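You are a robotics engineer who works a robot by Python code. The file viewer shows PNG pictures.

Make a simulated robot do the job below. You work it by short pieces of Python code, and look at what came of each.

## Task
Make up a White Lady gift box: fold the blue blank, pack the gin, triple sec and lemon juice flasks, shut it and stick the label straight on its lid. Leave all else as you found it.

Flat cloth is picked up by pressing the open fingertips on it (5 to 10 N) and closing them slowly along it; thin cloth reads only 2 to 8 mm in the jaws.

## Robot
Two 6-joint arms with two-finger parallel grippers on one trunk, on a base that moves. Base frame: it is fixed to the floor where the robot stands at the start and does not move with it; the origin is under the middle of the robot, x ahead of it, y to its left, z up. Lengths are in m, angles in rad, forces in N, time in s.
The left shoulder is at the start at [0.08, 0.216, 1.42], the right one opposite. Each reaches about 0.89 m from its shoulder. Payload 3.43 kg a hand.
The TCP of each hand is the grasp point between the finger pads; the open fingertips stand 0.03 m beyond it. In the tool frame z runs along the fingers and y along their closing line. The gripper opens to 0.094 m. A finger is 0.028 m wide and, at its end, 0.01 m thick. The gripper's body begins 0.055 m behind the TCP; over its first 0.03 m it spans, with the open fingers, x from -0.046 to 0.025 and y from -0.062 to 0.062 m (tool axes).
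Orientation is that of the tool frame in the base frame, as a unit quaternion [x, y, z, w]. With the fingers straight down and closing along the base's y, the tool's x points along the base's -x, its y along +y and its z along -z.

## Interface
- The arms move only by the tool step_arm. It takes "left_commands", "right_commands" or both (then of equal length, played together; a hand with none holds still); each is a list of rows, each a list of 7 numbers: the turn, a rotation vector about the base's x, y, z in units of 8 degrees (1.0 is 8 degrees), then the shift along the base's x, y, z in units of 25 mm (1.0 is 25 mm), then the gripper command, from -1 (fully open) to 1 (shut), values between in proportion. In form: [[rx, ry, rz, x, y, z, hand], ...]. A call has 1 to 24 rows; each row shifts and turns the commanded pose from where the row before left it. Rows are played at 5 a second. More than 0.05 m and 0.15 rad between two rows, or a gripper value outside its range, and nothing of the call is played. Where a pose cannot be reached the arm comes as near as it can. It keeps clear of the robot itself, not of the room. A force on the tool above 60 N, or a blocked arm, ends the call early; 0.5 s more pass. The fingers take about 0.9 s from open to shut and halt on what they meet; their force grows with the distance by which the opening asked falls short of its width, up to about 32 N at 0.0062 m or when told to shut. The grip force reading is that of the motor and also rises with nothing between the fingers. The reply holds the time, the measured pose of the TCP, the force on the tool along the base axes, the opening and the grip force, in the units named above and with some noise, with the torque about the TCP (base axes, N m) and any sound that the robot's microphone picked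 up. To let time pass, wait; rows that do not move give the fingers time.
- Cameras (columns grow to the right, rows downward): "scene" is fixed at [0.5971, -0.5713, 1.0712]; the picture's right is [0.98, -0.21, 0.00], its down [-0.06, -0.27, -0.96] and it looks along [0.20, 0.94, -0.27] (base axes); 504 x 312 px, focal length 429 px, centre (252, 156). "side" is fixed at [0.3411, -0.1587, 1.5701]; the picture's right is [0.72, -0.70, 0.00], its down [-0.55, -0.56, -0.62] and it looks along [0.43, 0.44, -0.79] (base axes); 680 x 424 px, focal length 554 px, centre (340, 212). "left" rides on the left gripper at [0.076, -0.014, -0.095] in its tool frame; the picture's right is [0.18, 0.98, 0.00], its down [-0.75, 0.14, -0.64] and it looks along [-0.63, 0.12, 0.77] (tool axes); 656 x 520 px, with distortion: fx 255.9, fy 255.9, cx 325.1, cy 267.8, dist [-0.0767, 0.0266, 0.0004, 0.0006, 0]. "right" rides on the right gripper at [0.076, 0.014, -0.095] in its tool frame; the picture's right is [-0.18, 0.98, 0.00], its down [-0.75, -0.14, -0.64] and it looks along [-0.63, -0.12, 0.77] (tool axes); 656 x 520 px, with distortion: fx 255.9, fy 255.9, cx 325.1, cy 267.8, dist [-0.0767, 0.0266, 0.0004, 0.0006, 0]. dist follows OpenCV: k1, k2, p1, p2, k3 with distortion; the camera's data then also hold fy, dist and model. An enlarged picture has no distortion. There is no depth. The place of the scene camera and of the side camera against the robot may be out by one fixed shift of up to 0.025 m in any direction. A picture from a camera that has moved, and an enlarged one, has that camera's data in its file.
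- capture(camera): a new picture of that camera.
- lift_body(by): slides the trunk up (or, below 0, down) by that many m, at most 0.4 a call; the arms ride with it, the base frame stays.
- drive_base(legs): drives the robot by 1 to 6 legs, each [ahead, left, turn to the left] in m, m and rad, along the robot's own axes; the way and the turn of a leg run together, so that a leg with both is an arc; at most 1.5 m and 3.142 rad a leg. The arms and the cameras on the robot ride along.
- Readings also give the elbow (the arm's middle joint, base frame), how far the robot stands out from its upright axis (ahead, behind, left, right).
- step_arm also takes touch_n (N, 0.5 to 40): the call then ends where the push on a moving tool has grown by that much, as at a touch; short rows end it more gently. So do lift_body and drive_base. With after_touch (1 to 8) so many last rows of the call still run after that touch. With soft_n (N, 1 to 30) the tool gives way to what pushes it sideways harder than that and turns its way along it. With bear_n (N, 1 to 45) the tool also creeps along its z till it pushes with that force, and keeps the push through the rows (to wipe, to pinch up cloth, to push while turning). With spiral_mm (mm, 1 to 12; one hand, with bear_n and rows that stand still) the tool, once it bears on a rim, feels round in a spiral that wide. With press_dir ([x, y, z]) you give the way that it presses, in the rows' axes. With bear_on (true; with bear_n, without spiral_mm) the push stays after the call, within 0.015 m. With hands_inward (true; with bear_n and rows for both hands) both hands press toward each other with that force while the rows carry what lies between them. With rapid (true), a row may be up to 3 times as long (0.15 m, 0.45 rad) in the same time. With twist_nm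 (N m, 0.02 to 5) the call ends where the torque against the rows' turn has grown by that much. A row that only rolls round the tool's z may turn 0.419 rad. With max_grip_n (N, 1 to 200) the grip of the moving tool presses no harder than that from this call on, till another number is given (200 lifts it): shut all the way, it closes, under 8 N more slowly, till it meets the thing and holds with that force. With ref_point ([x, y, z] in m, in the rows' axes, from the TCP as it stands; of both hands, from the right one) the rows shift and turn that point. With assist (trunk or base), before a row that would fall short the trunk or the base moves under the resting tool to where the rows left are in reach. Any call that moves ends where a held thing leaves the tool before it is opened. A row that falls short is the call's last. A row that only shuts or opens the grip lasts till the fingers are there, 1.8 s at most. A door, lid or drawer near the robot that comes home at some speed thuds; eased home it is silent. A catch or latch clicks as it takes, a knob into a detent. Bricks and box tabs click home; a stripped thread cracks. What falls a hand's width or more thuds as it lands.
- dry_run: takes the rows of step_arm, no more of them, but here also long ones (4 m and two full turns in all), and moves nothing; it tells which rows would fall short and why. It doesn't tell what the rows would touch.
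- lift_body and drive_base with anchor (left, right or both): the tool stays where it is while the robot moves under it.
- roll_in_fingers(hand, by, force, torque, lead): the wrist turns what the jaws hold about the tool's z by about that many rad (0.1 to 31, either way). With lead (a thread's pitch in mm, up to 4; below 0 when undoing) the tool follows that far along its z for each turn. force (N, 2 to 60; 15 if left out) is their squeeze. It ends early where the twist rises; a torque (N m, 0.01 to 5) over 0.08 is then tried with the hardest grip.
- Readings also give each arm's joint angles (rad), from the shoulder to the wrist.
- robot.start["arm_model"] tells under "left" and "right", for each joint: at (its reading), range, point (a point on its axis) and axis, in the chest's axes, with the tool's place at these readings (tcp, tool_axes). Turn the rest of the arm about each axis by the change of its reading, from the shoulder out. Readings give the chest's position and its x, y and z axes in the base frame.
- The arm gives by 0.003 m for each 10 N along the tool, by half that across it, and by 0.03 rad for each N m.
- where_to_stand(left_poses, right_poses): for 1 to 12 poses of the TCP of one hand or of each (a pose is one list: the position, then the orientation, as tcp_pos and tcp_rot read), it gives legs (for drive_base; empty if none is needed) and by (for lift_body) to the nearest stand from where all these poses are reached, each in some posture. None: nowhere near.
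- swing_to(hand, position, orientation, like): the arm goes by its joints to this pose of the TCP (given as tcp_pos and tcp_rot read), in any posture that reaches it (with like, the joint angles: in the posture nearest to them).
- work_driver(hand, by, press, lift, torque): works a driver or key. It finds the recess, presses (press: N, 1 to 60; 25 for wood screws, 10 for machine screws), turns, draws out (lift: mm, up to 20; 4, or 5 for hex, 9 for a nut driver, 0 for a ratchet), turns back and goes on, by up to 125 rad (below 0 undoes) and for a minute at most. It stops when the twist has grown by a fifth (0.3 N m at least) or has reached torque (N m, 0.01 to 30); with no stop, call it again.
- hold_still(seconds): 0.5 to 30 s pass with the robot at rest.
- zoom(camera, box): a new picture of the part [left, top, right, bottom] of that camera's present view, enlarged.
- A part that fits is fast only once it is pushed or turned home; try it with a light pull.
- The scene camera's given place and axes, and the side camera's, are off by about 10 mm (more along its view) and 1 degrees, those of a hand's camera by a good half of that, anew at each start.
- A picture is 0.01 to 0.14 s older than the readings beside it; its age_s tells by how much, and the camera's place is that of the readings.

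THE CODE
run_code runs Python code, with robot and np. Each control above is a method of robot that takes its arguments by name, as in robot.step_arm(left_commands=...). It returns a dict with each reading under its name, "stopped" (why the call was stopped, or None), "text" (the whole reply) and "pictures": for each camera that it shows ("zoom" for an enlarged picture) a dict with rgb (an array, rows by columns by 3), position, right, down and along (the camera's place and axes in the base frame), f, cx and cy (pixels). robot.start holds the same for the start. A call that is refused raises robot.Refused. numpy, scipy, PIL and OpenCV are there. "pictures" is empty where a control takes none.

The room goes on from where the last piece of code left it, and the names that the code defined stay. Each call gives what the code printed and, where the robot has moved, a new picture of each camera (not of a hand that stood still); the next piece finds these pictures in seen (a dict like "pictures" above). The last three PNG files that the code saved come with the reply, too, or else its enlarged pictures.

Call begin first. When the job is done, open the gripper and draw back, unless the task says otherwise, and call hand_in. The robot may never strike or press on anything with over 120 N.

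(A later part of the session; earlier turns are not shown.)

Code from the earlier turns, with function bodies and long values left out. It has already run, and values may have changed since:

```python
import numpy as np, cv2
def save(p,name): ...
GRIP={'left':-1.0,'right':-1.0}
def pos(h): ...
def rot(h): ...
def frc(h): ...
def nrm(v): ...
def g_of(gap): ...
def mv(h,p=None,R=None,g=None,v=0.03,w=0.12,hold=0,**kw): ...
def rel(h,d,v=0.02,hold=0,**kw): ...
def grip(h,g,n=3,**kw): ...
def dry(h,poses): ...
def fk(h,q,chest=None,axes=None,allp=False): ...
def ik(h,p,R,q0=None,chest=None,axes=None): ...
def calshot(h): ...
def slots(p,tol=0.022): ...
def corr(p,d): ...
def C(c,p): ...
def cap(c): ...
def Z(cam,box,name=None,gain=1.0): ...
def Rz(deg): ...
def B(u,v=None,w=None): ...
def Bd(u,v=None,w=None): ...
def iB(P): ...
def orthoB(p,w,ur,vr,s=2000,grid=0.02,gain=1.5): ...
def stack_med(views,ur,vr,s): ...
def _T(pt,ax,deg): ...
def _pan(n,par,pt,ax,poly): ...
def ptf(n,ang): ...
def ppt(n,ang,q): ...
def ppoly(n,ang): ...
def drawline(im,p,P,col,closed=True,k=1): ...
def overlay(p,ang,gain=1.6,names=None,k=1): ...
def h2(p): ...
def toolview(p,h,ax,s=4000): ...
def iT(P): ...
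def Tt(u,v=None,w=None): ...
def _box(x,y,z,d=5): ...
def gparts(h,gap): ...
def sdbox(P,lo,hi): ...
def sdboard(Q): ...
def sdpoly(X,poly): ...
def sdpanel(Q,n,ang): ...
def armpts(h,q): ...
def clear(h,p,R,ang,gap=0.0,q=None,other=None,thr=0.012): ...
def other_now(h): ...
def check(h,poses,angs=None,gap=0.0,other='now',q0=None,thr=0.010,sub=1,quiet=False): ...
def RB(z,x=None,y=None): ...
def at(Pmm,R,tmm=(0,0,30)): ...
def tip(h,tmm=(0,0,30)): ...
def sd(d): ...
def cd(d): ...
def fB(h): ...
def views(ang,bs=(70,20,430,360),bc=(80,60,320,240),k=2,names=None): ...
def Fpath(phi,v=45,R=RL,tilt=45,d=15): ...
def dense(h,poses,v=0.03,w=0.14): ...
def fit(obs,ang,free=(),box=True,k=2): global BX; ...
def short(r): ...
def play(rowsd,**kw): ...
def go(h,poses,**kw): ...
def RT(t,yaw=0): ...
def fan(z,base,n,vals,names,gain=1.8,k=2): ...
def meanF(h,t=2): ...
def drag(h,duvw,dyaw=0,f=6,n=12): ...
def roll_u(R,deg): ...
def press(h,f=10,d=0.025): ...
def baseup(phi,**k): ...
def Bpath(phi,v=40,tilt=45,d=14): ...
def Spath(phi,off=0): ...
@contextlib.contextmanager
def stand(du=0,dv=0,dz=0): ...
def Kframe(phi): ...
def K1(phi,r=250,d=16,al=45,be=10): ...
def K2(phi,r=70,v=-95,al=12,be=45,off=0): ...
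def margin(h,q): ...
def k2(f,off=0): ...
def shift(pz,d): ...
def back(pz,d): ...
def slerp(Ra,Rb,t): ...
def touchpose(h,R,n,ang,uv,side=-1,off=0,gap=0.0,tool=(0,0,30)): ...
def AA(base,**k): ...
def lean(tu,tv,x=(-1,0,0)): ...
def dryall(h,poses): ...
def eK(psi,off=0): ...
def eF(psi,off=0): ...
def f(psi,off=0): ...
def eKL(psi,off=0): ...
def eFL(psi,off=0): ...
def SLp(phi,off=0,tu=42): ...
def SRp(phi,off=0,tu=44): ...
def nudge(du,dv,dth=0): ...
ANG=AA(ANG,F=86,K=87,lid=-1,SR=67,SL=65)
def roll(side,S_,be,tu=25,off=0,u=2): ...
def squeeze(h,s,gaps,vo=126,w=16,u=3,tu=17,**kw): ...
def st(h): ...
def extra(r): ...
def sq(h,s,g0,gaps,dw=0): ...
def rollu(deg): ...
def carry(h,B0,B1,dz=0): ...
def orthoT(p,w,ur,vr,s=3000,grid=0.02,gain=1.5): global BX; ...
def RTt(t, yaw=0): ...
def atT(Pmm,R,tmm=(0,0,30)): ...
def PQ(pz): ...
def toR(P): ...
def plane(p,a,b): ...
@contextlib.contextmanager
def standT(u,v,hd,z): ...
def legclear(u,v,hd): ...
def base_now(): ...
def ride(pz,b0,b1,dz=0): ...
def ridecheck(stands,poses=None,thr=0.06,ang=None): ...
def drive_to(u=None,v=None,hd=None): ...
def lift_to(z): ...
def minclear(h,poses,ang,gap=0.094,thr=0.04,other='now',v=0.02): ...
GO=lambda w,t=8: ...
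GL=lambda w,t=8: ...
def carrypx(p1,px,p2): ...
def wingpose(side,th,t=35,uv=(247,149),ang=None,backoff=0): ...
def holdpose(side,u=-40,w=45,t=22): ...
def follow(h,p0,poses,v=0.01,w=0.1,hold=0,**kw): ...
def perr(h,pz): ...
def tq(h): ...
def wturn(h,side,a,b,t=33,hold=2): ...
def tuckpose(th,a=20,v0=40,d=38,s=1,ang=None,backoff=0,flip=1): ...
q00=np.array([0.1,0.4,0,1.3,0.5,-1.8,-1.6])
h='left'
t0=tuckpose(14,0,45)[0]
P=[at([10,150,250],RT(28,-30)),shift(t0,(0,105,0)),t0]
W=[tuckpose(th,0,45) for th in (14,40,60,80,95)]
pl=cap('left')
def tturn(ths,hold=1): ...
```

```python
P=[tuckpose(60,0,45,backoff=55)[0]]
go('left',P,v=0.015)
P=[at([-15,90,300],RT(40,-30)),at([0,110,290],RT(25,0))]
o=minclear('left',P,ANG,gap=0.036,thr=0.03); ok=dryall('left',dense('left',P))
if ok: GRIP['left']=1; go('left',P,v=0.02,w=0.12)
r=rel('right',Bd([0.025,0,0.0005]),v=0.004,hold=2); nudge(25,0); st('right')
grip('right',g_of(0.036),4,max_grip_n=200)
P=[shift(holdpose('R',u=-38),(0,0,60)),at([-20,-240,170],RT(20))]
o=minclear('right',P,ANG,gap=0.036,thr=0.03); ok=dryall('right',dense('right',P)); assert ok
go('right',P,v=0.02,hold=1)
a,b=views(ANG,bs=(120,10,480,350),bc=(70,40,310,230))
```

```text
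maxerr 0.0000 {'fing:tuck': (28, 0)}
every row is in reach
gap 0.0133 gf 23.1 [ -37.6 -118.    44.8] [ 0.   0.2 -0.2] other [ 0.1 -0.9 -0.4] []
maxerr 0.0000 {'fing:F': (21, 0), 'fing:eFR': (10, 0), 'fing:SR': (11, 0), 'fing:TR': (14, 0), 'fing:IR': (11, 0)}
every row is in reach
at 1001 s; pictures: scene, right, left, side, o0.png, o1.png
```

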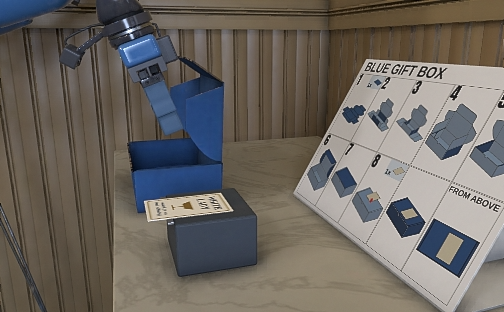

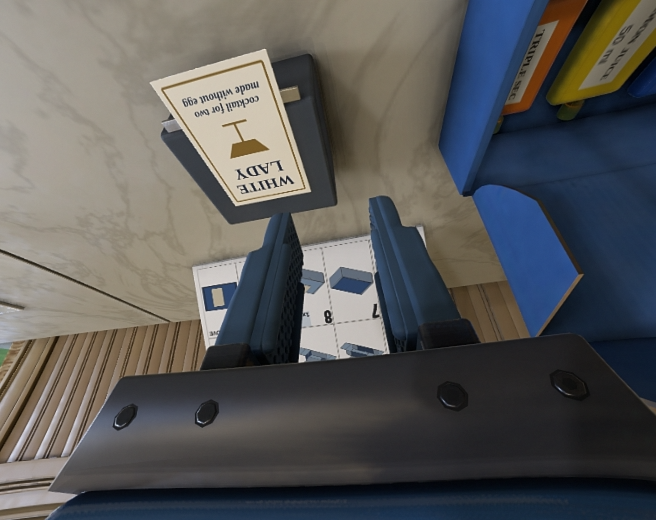

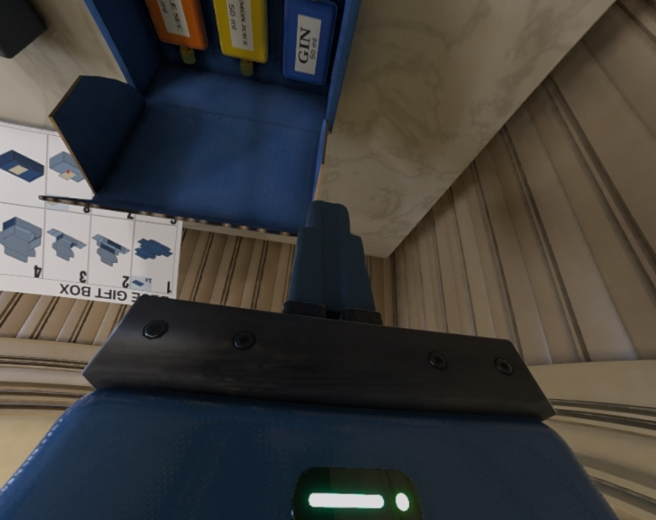

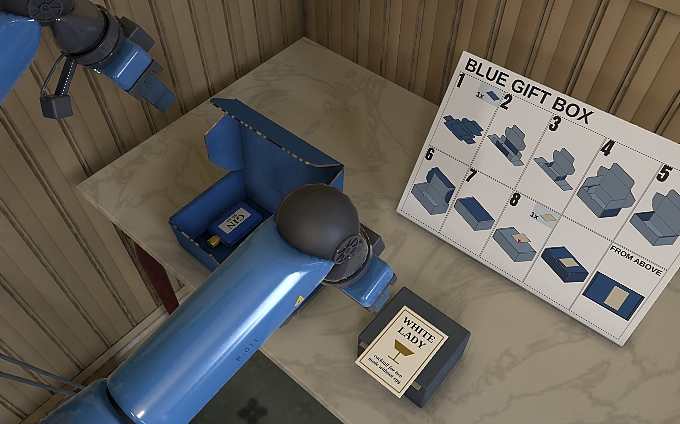

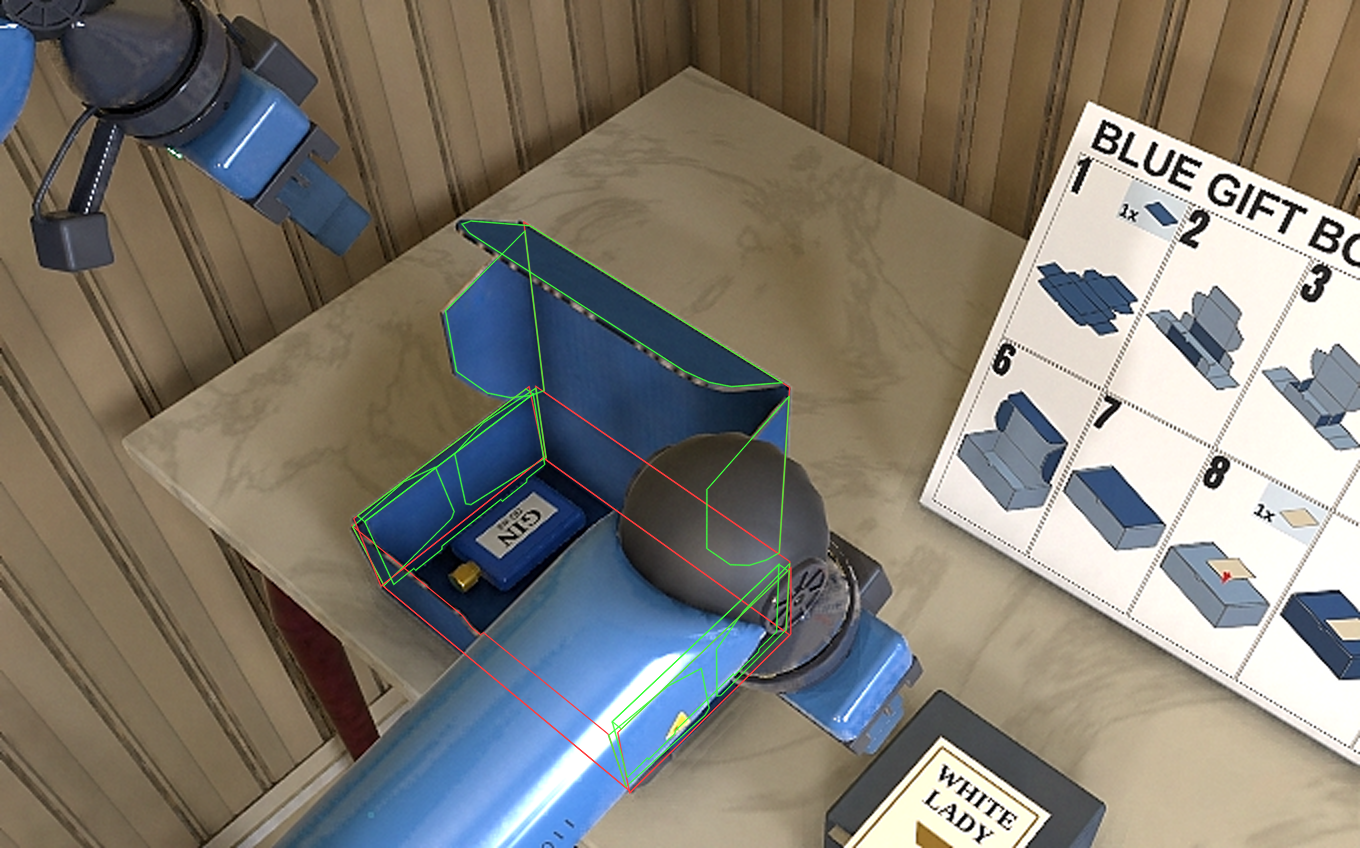

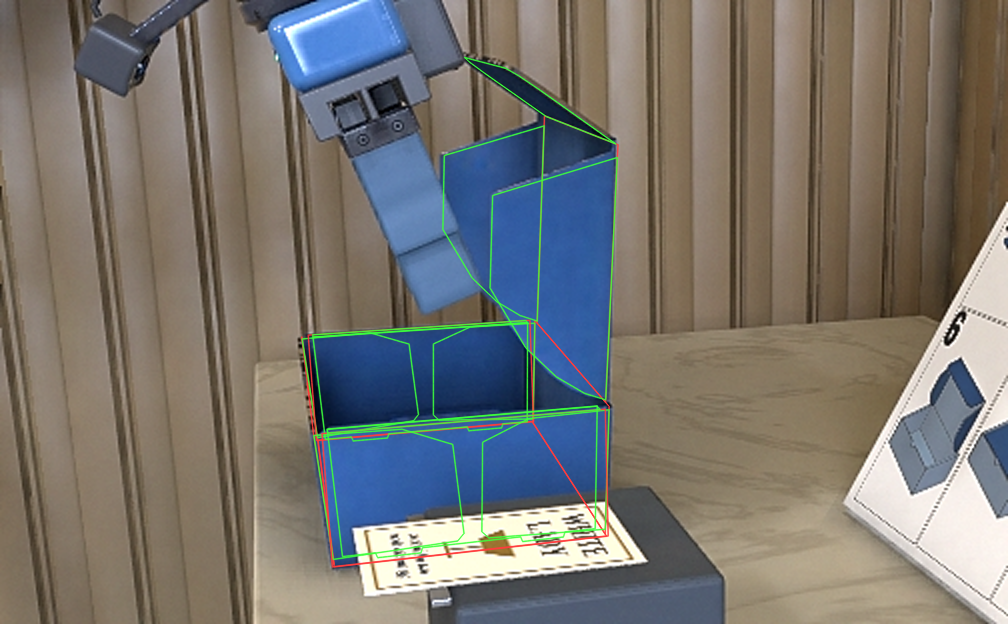

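```python
def LA(phi,th,K=90): return AA(ANG,K=K,lid=180-K-phi,tuck=th)
def onpanel(n,A,uv,R,tool,off=0):
    c=ppt(n,A,np.array([uv[0],uv[1],-3-off])/1000); return (B(c)-R.apply(np.array(tool,float)/1000),R)
def s1(phi,off=0,v=50,t=22):
    A=LA(phi,58+12*min(1,(94-phi)/38),87+4*min(1,(94-phi)/12)); return onpanel('tuck',A,(326,v),RT(t),(13.5,0,29.5),off),A
S1=[s1(94,12)]+[s1(p) for p in (94,88,82,76,70,65,60,55,50)]
qb=check('left',[p for p,A in S1],[A for p,A in S1],thr=0.02)
RA=lean(2,12)
def sA(phi,off=0,s=52,v=-62,K=90): 
    A=LA(phi,58,K); return onpanel('lid',A,(154.5+s,v),RA,(13.5,0,29.5),off),A
SA=[sA(50,40),sA(50,5)]+[sA(p) for p in (50,40,30,20,10,0)]
pb=S1[-1][0]
check('right',[p for p,A in SA],[A for p,A in SA],thr=0.03,other=('left',pb[0],pb[1],0,qb))
```

```text
0 B [ 82.  50. 283.] err 0.000 [-0.39  0.3   1.74 -0.14 -1.68  0.34] {'fing:tuck': 11}
1 B [ 75.  50. 273.] err 0.000 [-0.4   0.28  1.75 -0.14 -1.67  0.35] {'fing:tuck': -1}
2 B [ 55.  50. 271.] err 0.000 [-0.42  0.23  1.81 -0.15 -1.68  0.37] {'fing:lid': 20, 'fing:tuck': -1}
3 B [ 35.  50. 267.] err 0.000 [-0.44  0.17  1.87 -0.16 -1.69  0.38] {'fing:lid': 18, 'fing:tuck': -1}
4 B [ 19.  50. 261.] err 0.000 [-0.45  0.13  1.91 -0.16 -1.68  0.4 ] {'fing:lid': 16, 'fing:tuck': -1}
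5 B [  3.  50. 253.] err 0.000 [-0.47  0.09  1.93 -0.17 -1.67  0.42] {'fing:lid': 13, 'fing:tuck': -1}
6 B [ -9.  50. 246.] err 0.000 [-0.49  0.05  1.95 -0.17 -1.66  0.43] {'fing:lid': 10, 'fing:tuck': -1}
7 B [-21.  50. 237.] err 0.000 [-0.5   0.02  1.96 -0.18 -1.64  0.45] {'fing:lid': 8, 'fing:tuck': -1}
8 B [-31.  50. 227.] err 0.000 [-0.52 -0.02  1.97 -0.18 -1.61  0.47] {'fing:lid': 5, 'fing:tuck': -1}
9 B [-41.  50. 217.] err 0.000 [-0.53 -0.05  1.97 -0.19 -1.59  0.49] {'fing:lid': 3, 'fing:tuck': -1}
0 B [ 89. -68. 174.] err 0.000 [-0.21  0.4   1.28  0.2  -1.6   0.23] {}
1 B [ 62. -68. 152.] err 0.000 [-0.22  0.32  1.33  0.2  -1.57  0.24] {'fing:lid': 3}
2 B [ 58. -68. 149.] err 0.000 [-0.22  0.31  1.34  0.2  -1.56  0.24] {'fing:lid': -1}
3 B [ 52. -68. 143.] err 0.000 [-0.22  0.29  1.34  0.2  -1.55  0.24] {'fing:lid': -1}
4 B [ 46. -68. 135.] err 0.000 [-0.23  0.27  1.34  0.2  -1.54  0.24] {'fing:lid': -1}
5 B [ 42. -68. 127.] err 0.000 [-0.23  0.26  1.33  0.2  -1.52  0.24] {'fing:K': 28, 'fing:lid': -1}
6 B [ 39. -68. 119.] err 0.000 [-0.23  0.26  1.32  0.2  -1.49  0.23] {'fing:K': 25, 'fing:lid': -1}
7 B [ 37. -68. 110.] err 0.000 [-0.23  0.26  1.29  0.2  -1.46  0.23] {'fing:K': 25, 'fing:lid': -1}
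at 1001 s; pictures: none, as the robot has not moved
```

```python
GRIP['right']=1
P=[at([20,-230,190],RT(12)),at([110,-210,190],RA)]
o=minclear('right',P,ANG,gap=0.0,thr=0.03); ok=dryall('right',dense('right',P)); assert ok
go('right',P,v=0.03)
h='left'
P=[shift(S1[0][0],(0,30,25)),S1[0][0]]
o=minclear(h,P,ANG,gap=0.0,thr=0.03); ok=dryall(h,dense(h,P+[p for p,A in S1])); assert ok
go(h,P,v=0.02,hold=2); print(perr(h,S1[0][0]))
def lead(p0,phis):
    r=follow(h,p0,[s1(p)[0] for p in phis],v=0.005,hold=2); print(phis[-1],perr(h,s1(phis[-1])[0])[0],end=' '); st(h)
lead(S1[0][0],[94,91,88,85]); lead(s1(85)[0],[82,79,76,72])
a,b=views(s1(72)[1],bs=(120,10,480,350),bc=(70,40,310,230))
```

```text
maxerr 0.0000 {}
every row is in reach
maxerr 0.0000 {'fing:tuck': (11, 8), 'fing:lid': (28, 8)}
every row is in reach
(array([ 2.7,  0.3, -2.1]), array([0. , 0.2, 0.5]))
85 [ 2.8  0.6 -0.2] gap 0.0001 gf 22.0 [ 58.9  50.7 241.4] [0.9 0.1 2.4] other [ 0.6  0.2 -0.7] []
72 [1.3 1.5 0.8] gap 0.0001 gf 21.4 [ 20.6  51.5 229.1] [-0.3 -0.5  3.5] other [ 0.4 -0.5  0.3] []
at 1010 s; pictures: scene, right, left, side, o0.png, o1.png
```

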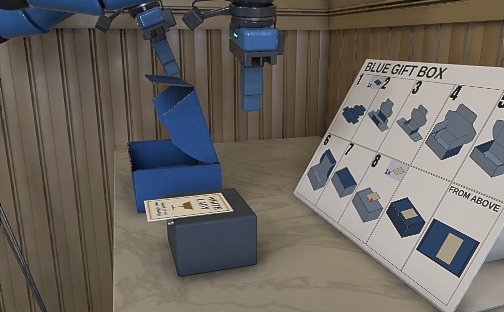

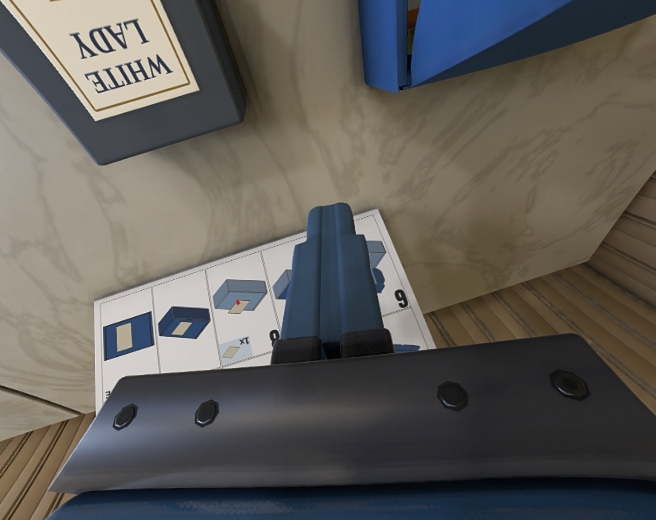

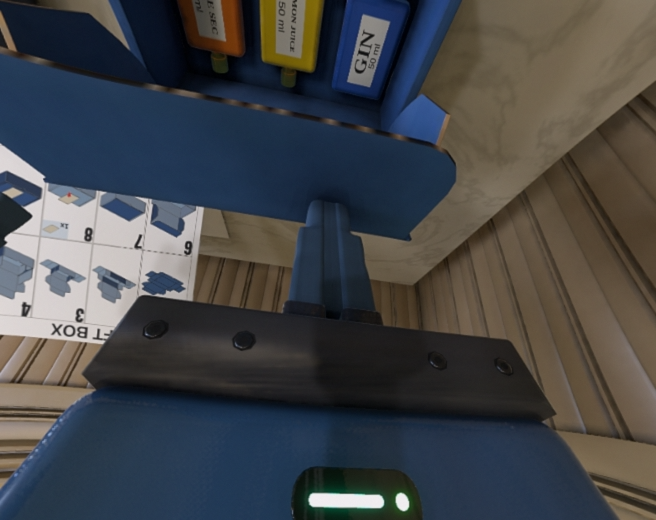

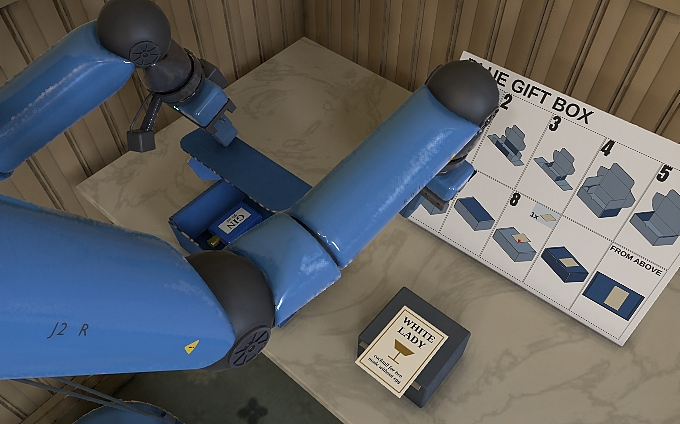

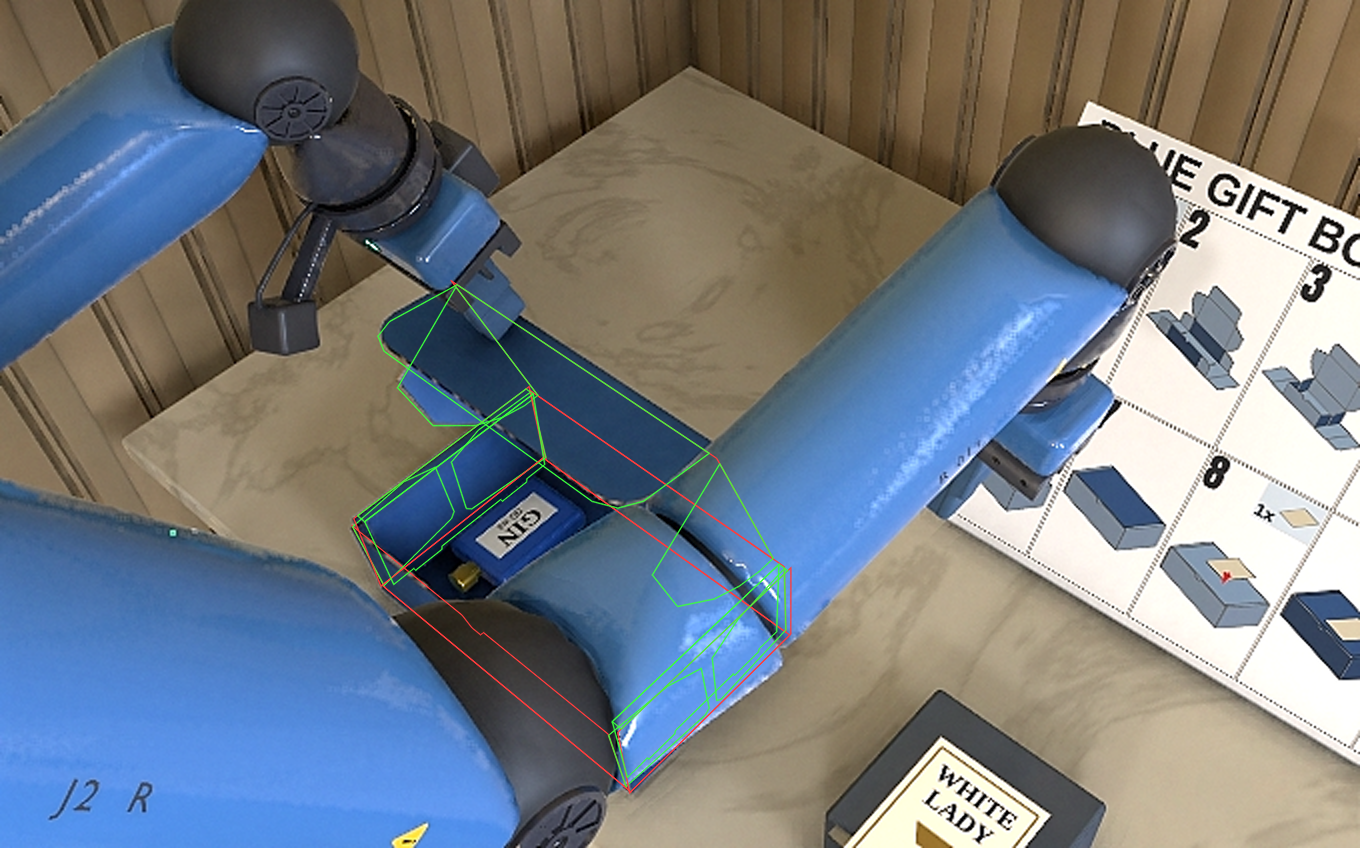

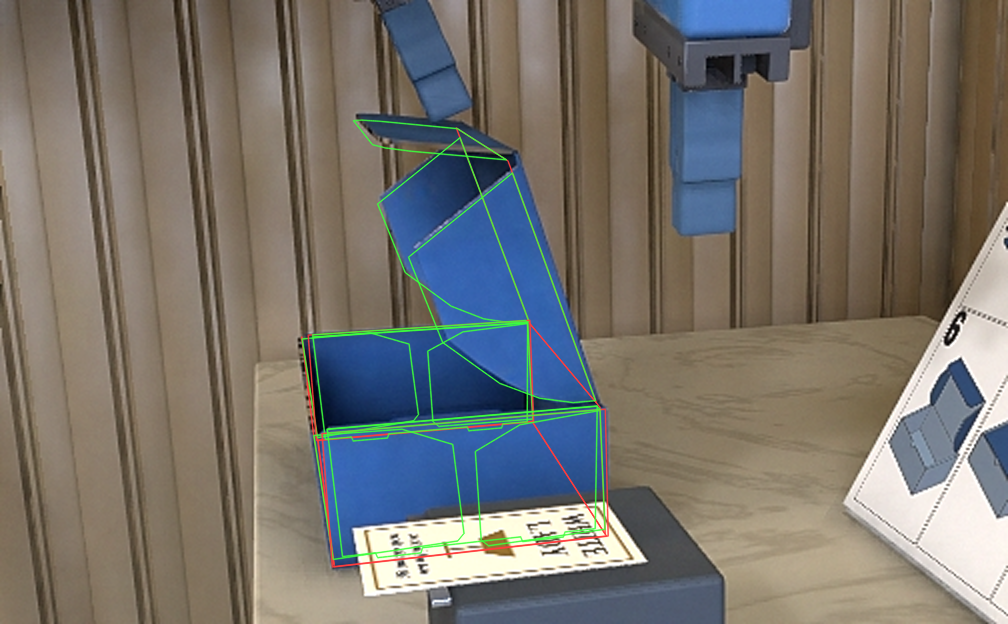

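```python
lead(s1(72)[0],[69,66,63]); 
z=Z('right',(340,0,460,100),'z1.png',gain=2.5)
lead(s1(63)[0],[60,57]); lead(s1(57)[0],[54,51])
z=Z('right',(340,0,460,100),'z2.png',gain=2.5)
b=Z('scene',(70,40,310,230)); save(overlay(b,s1(51)[1],k=2,names=['K','lid','tuck','wR','F','SR']),'o1.png')
```

```text
63 [1.6 0.6 1.5] gap 0.0001 gf 22.2 [ -1.3  50.6 215.9] [-0.1 -1.7  3.4] other [ 1.2  0.5 -0.6] []
57 [0.2 1.7 0.9] gap 0.0001 gf 22.4 [-16.   51.8 204.3] [-1.2 -1.1  3.4] other [ 0.3 -0.3  0.2] []
51 [0.6 1.8 0.5] gap 0.0001 gf 21.8 [-27.6  51.9 192.1] [-0.8 -1.2  3.8] other [0.3 0.2 0.8] []
at 1015 s; pictures: scene, left, side, z1.png, z2.png, o1.png
```

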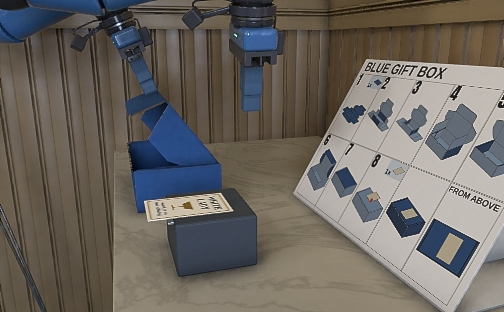

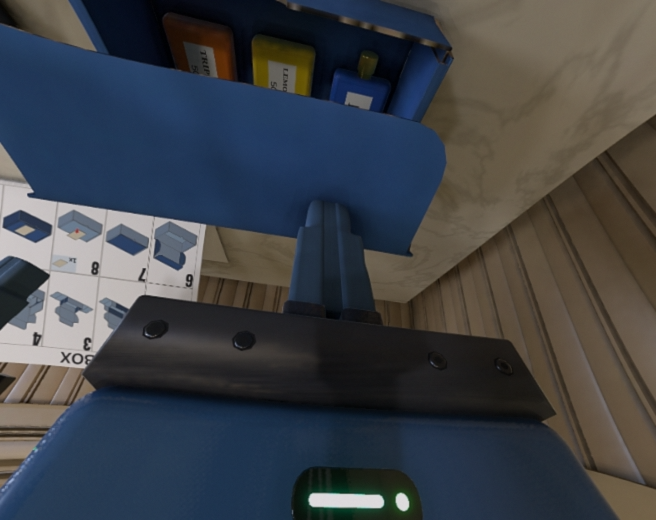

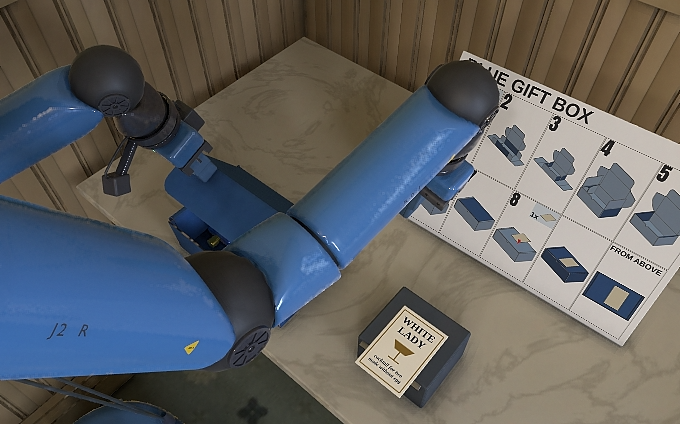

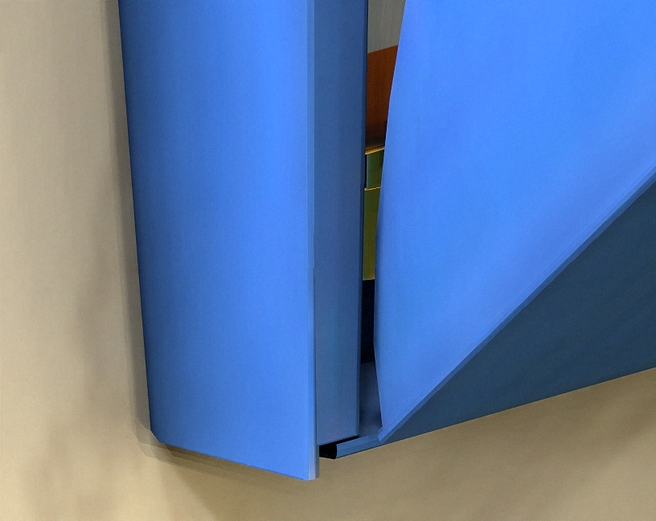

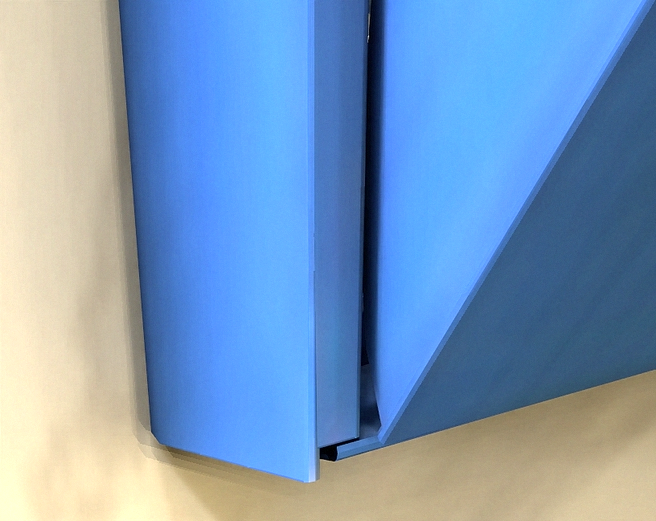

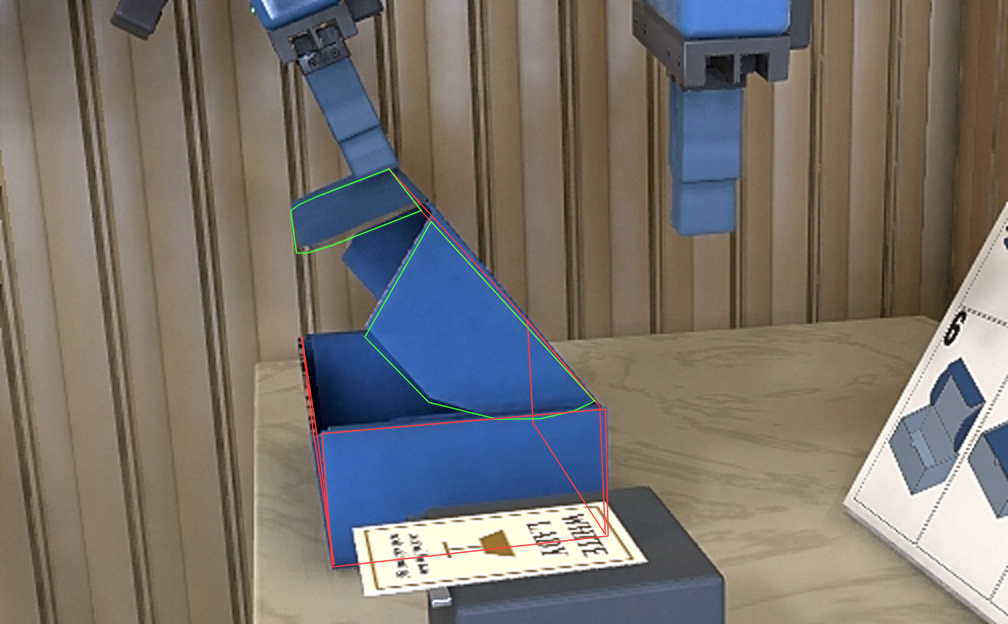

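```python
r=follow(h,s1(51)[0],[s1(p,t=22+(51-p))[0] for p in (48,45,42)],v=0.005,hold=2); st(h)
P=[shift(sA(42,40,K=91)[0],(0,-40,10)),sA(42,25,K=91)[0],sA(42,6,K=91)[0]]
o=minclear('right',P,s1(42)[1],gap=0.0,thr=0.03); ok=dryall('right',dense('right',P)); assert ok
go('right',P,v=0.02,hold=2); print(perr('right',P[-1]))
b=Z('scene',(70,70,270,230)); save(overlay(b,s1(42)[1],k=2,names=['K','lid','tuck','wR','F','SR']),'o1.png')
```

```text
gap 0.0001 gf 21.8 [-44.5  52.3 175.1] [-2.  -1.8  3.2] other [ 0.3 -0.4  0.5] []
maxerr 0.0000 {'fing:lid': (4, 9)}
every row is in reach
(array([0.8, 1.4, 1.6]), array([ 0.1, -0. ,  0. ]))
at 1019 s; pictures: scene, right, left, side, o1.png
```

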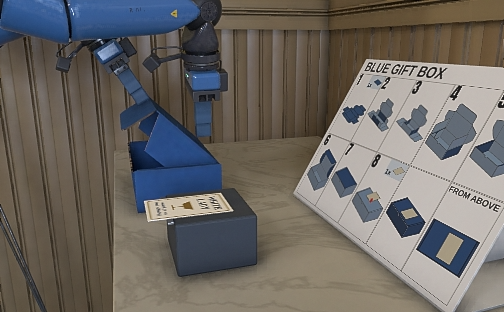

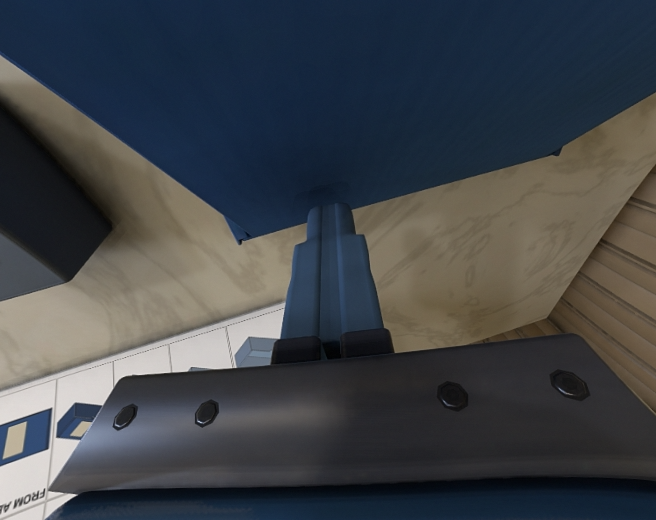

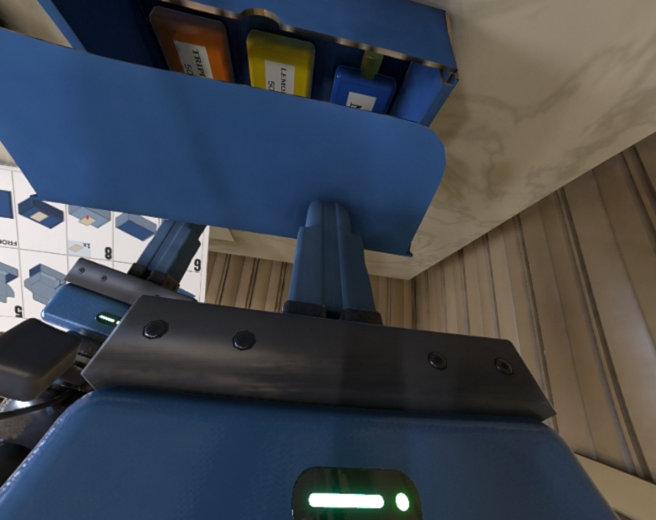

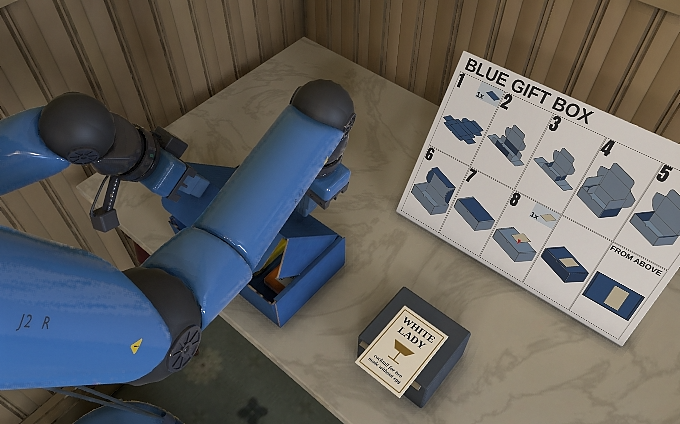

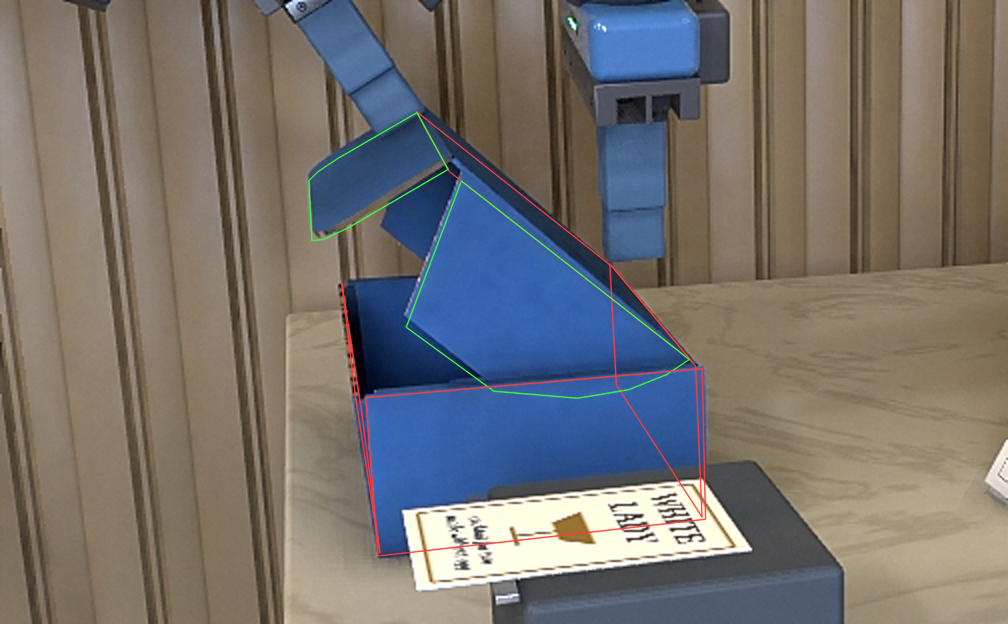

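```python
a0=sA(42,6,K=91)[0]
r=follow('right',a0,[sA(42,0,K=90.5)[0],sA(40,0,K=90.5)[0],sA(38,0,K=90.5)[0]],v=0.002,hold=2); a0=sA(38,0,K=90.5)[0]; st('right'); print(perr('right',a0))
go('left',[shift((pos('left'),rot('left')),(-22,0,25))],v=0.008,hold=1); st('right')
go('left',[at([-135,60,185],RT(22))],v=0.02,hold=1)
A38=LA(38,59,90.5)
b=Z('scene',(70,70,270,230)); save(overlay(b,A38,k=2,names=['K','lid','tuck','wR','F','SR']),'o1.png')
pl=cap('left'); save(overlay(pl,A38,k=2,gain=2,names=['lid','F','tuck','wL','SL']),'l.png')
```

```text
gap 0.0003 gf 23.3 [ 54.2 -60.5 114.6] [ 0.5 -0.4  2.1] other [-3.1 -0.5  2.9] []
(array([3.5, 1.5, 2.7]), array([-0. , -0.1,  0. ]))
gap 0.0003 gf 22.8 [ 52.6 -61.5 112.7] [ 1.5 -0.2  2.1] other [-1.1  0.7  0.5] []
at 1023 s; pictures: scene, right, left, side, o1.png, l.png
```

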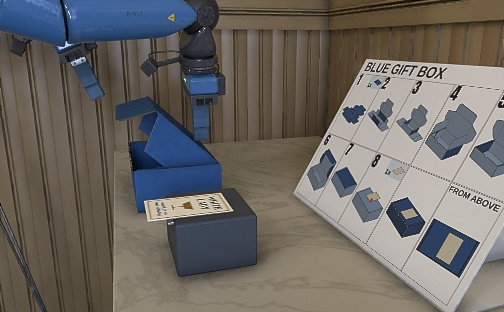

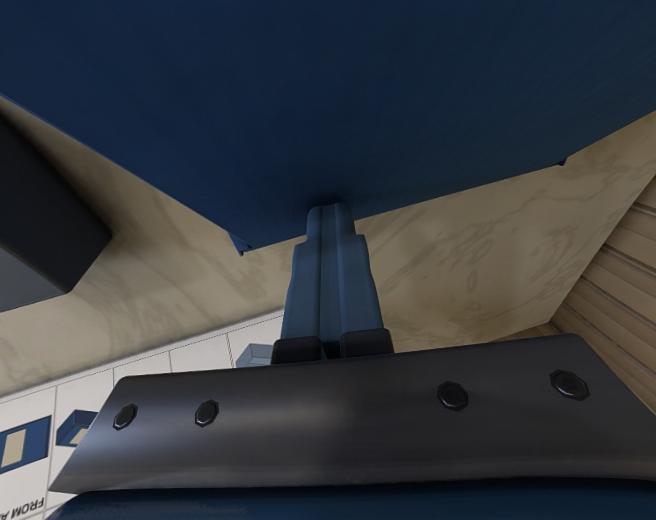

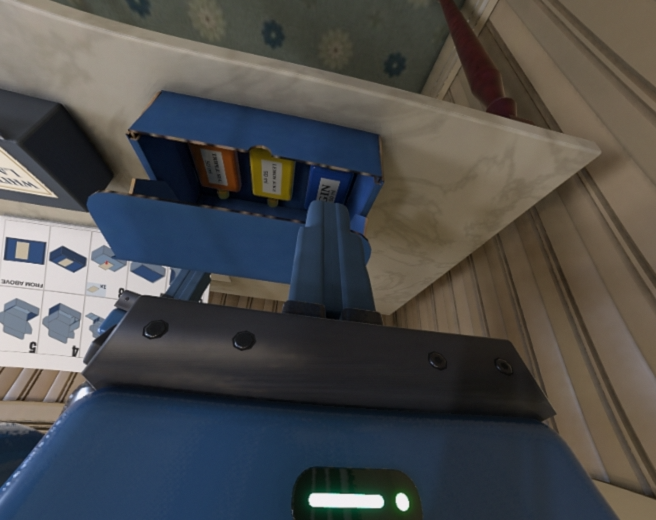

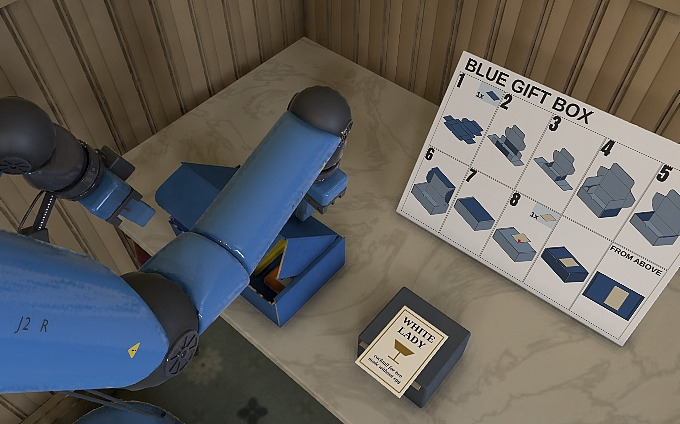

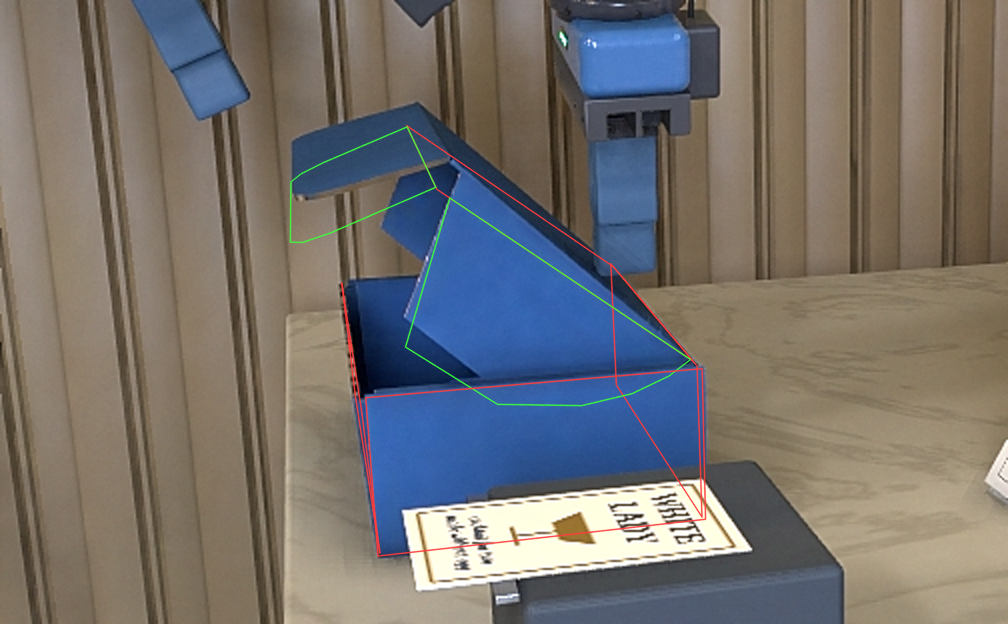

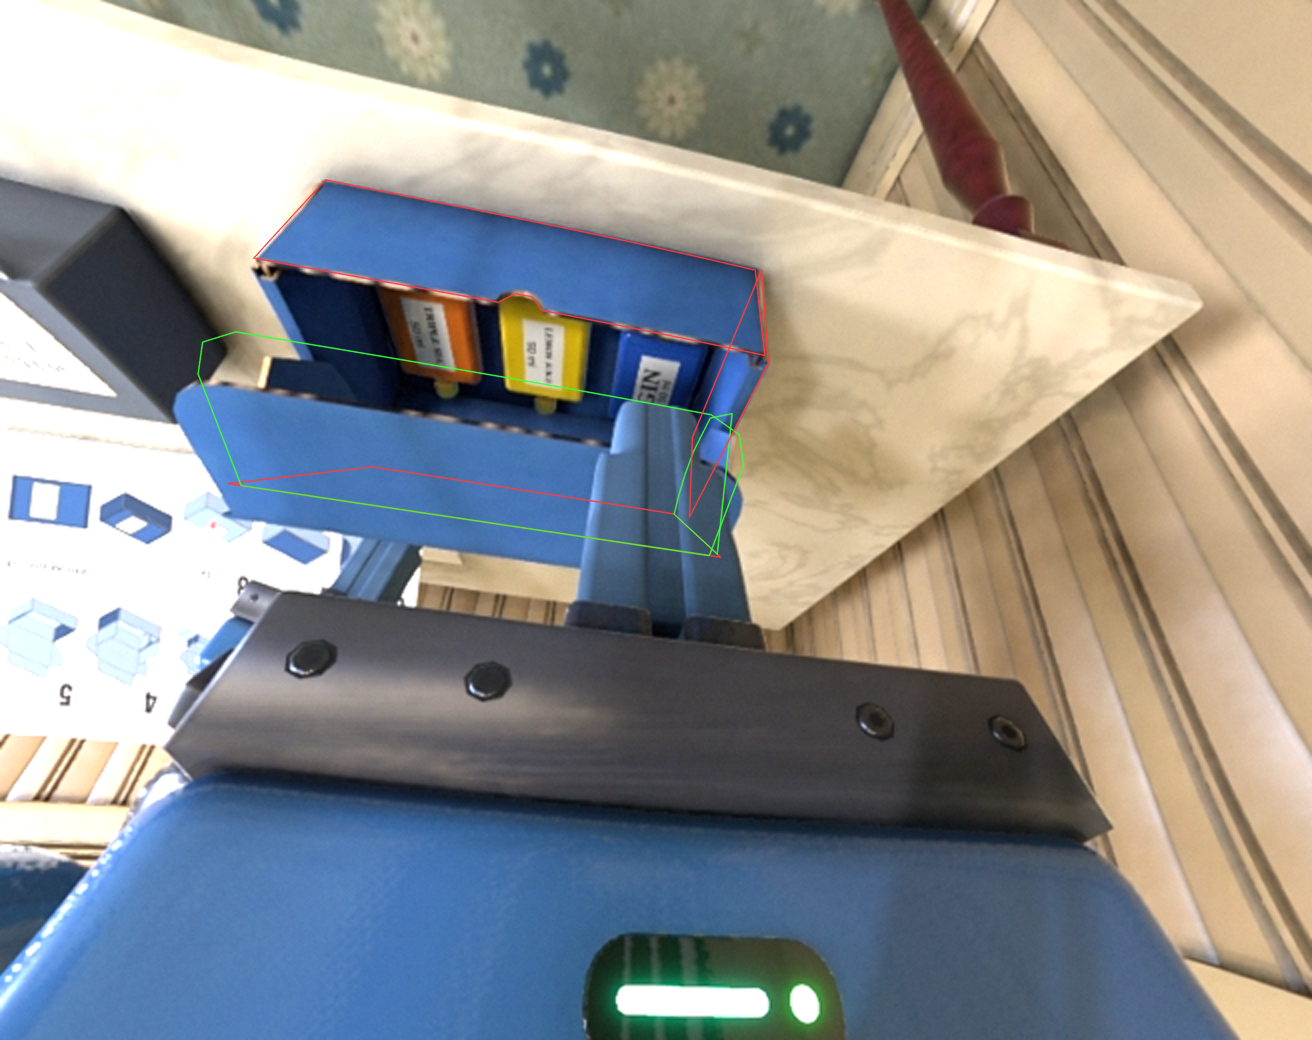

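```python
obs=[(b,'wR',(272,-178,-3),(404,318)),(b,'tuck',(302,-104,0),(451,160)),(b,'tuck',(372,-85,0),(297,199)),(b,'wR',(295,-109.5,-3),(461,168)),(b,'lid',(302,109.5,-3),(417,102))]
Af=fit(obs,LA(44,59,90),free=('K','lid','tuck'),box=False); print('phi',180-Af['K']-Af['lid'])
go('left',[at([-70,170,165],RT(22,-15))],v=0.03,hold=1)
pl=cap('left'); save(overlay(pl,Af,k=2,gain=2.2,names=['lid','F','tuck','wL','K']),'l.png')
```

```text
BX [0.6152 0.3312 5.38  ] in table [   3.8 -100.6    0. ] {'K': 93.0, 'lid': 42.8, 'tuck': 58.6} res [1.  0.7 0.1 2.6 2. ]
phi 44.17846638796557
at 1025 s; pictures: scene, left, side, l.png
```

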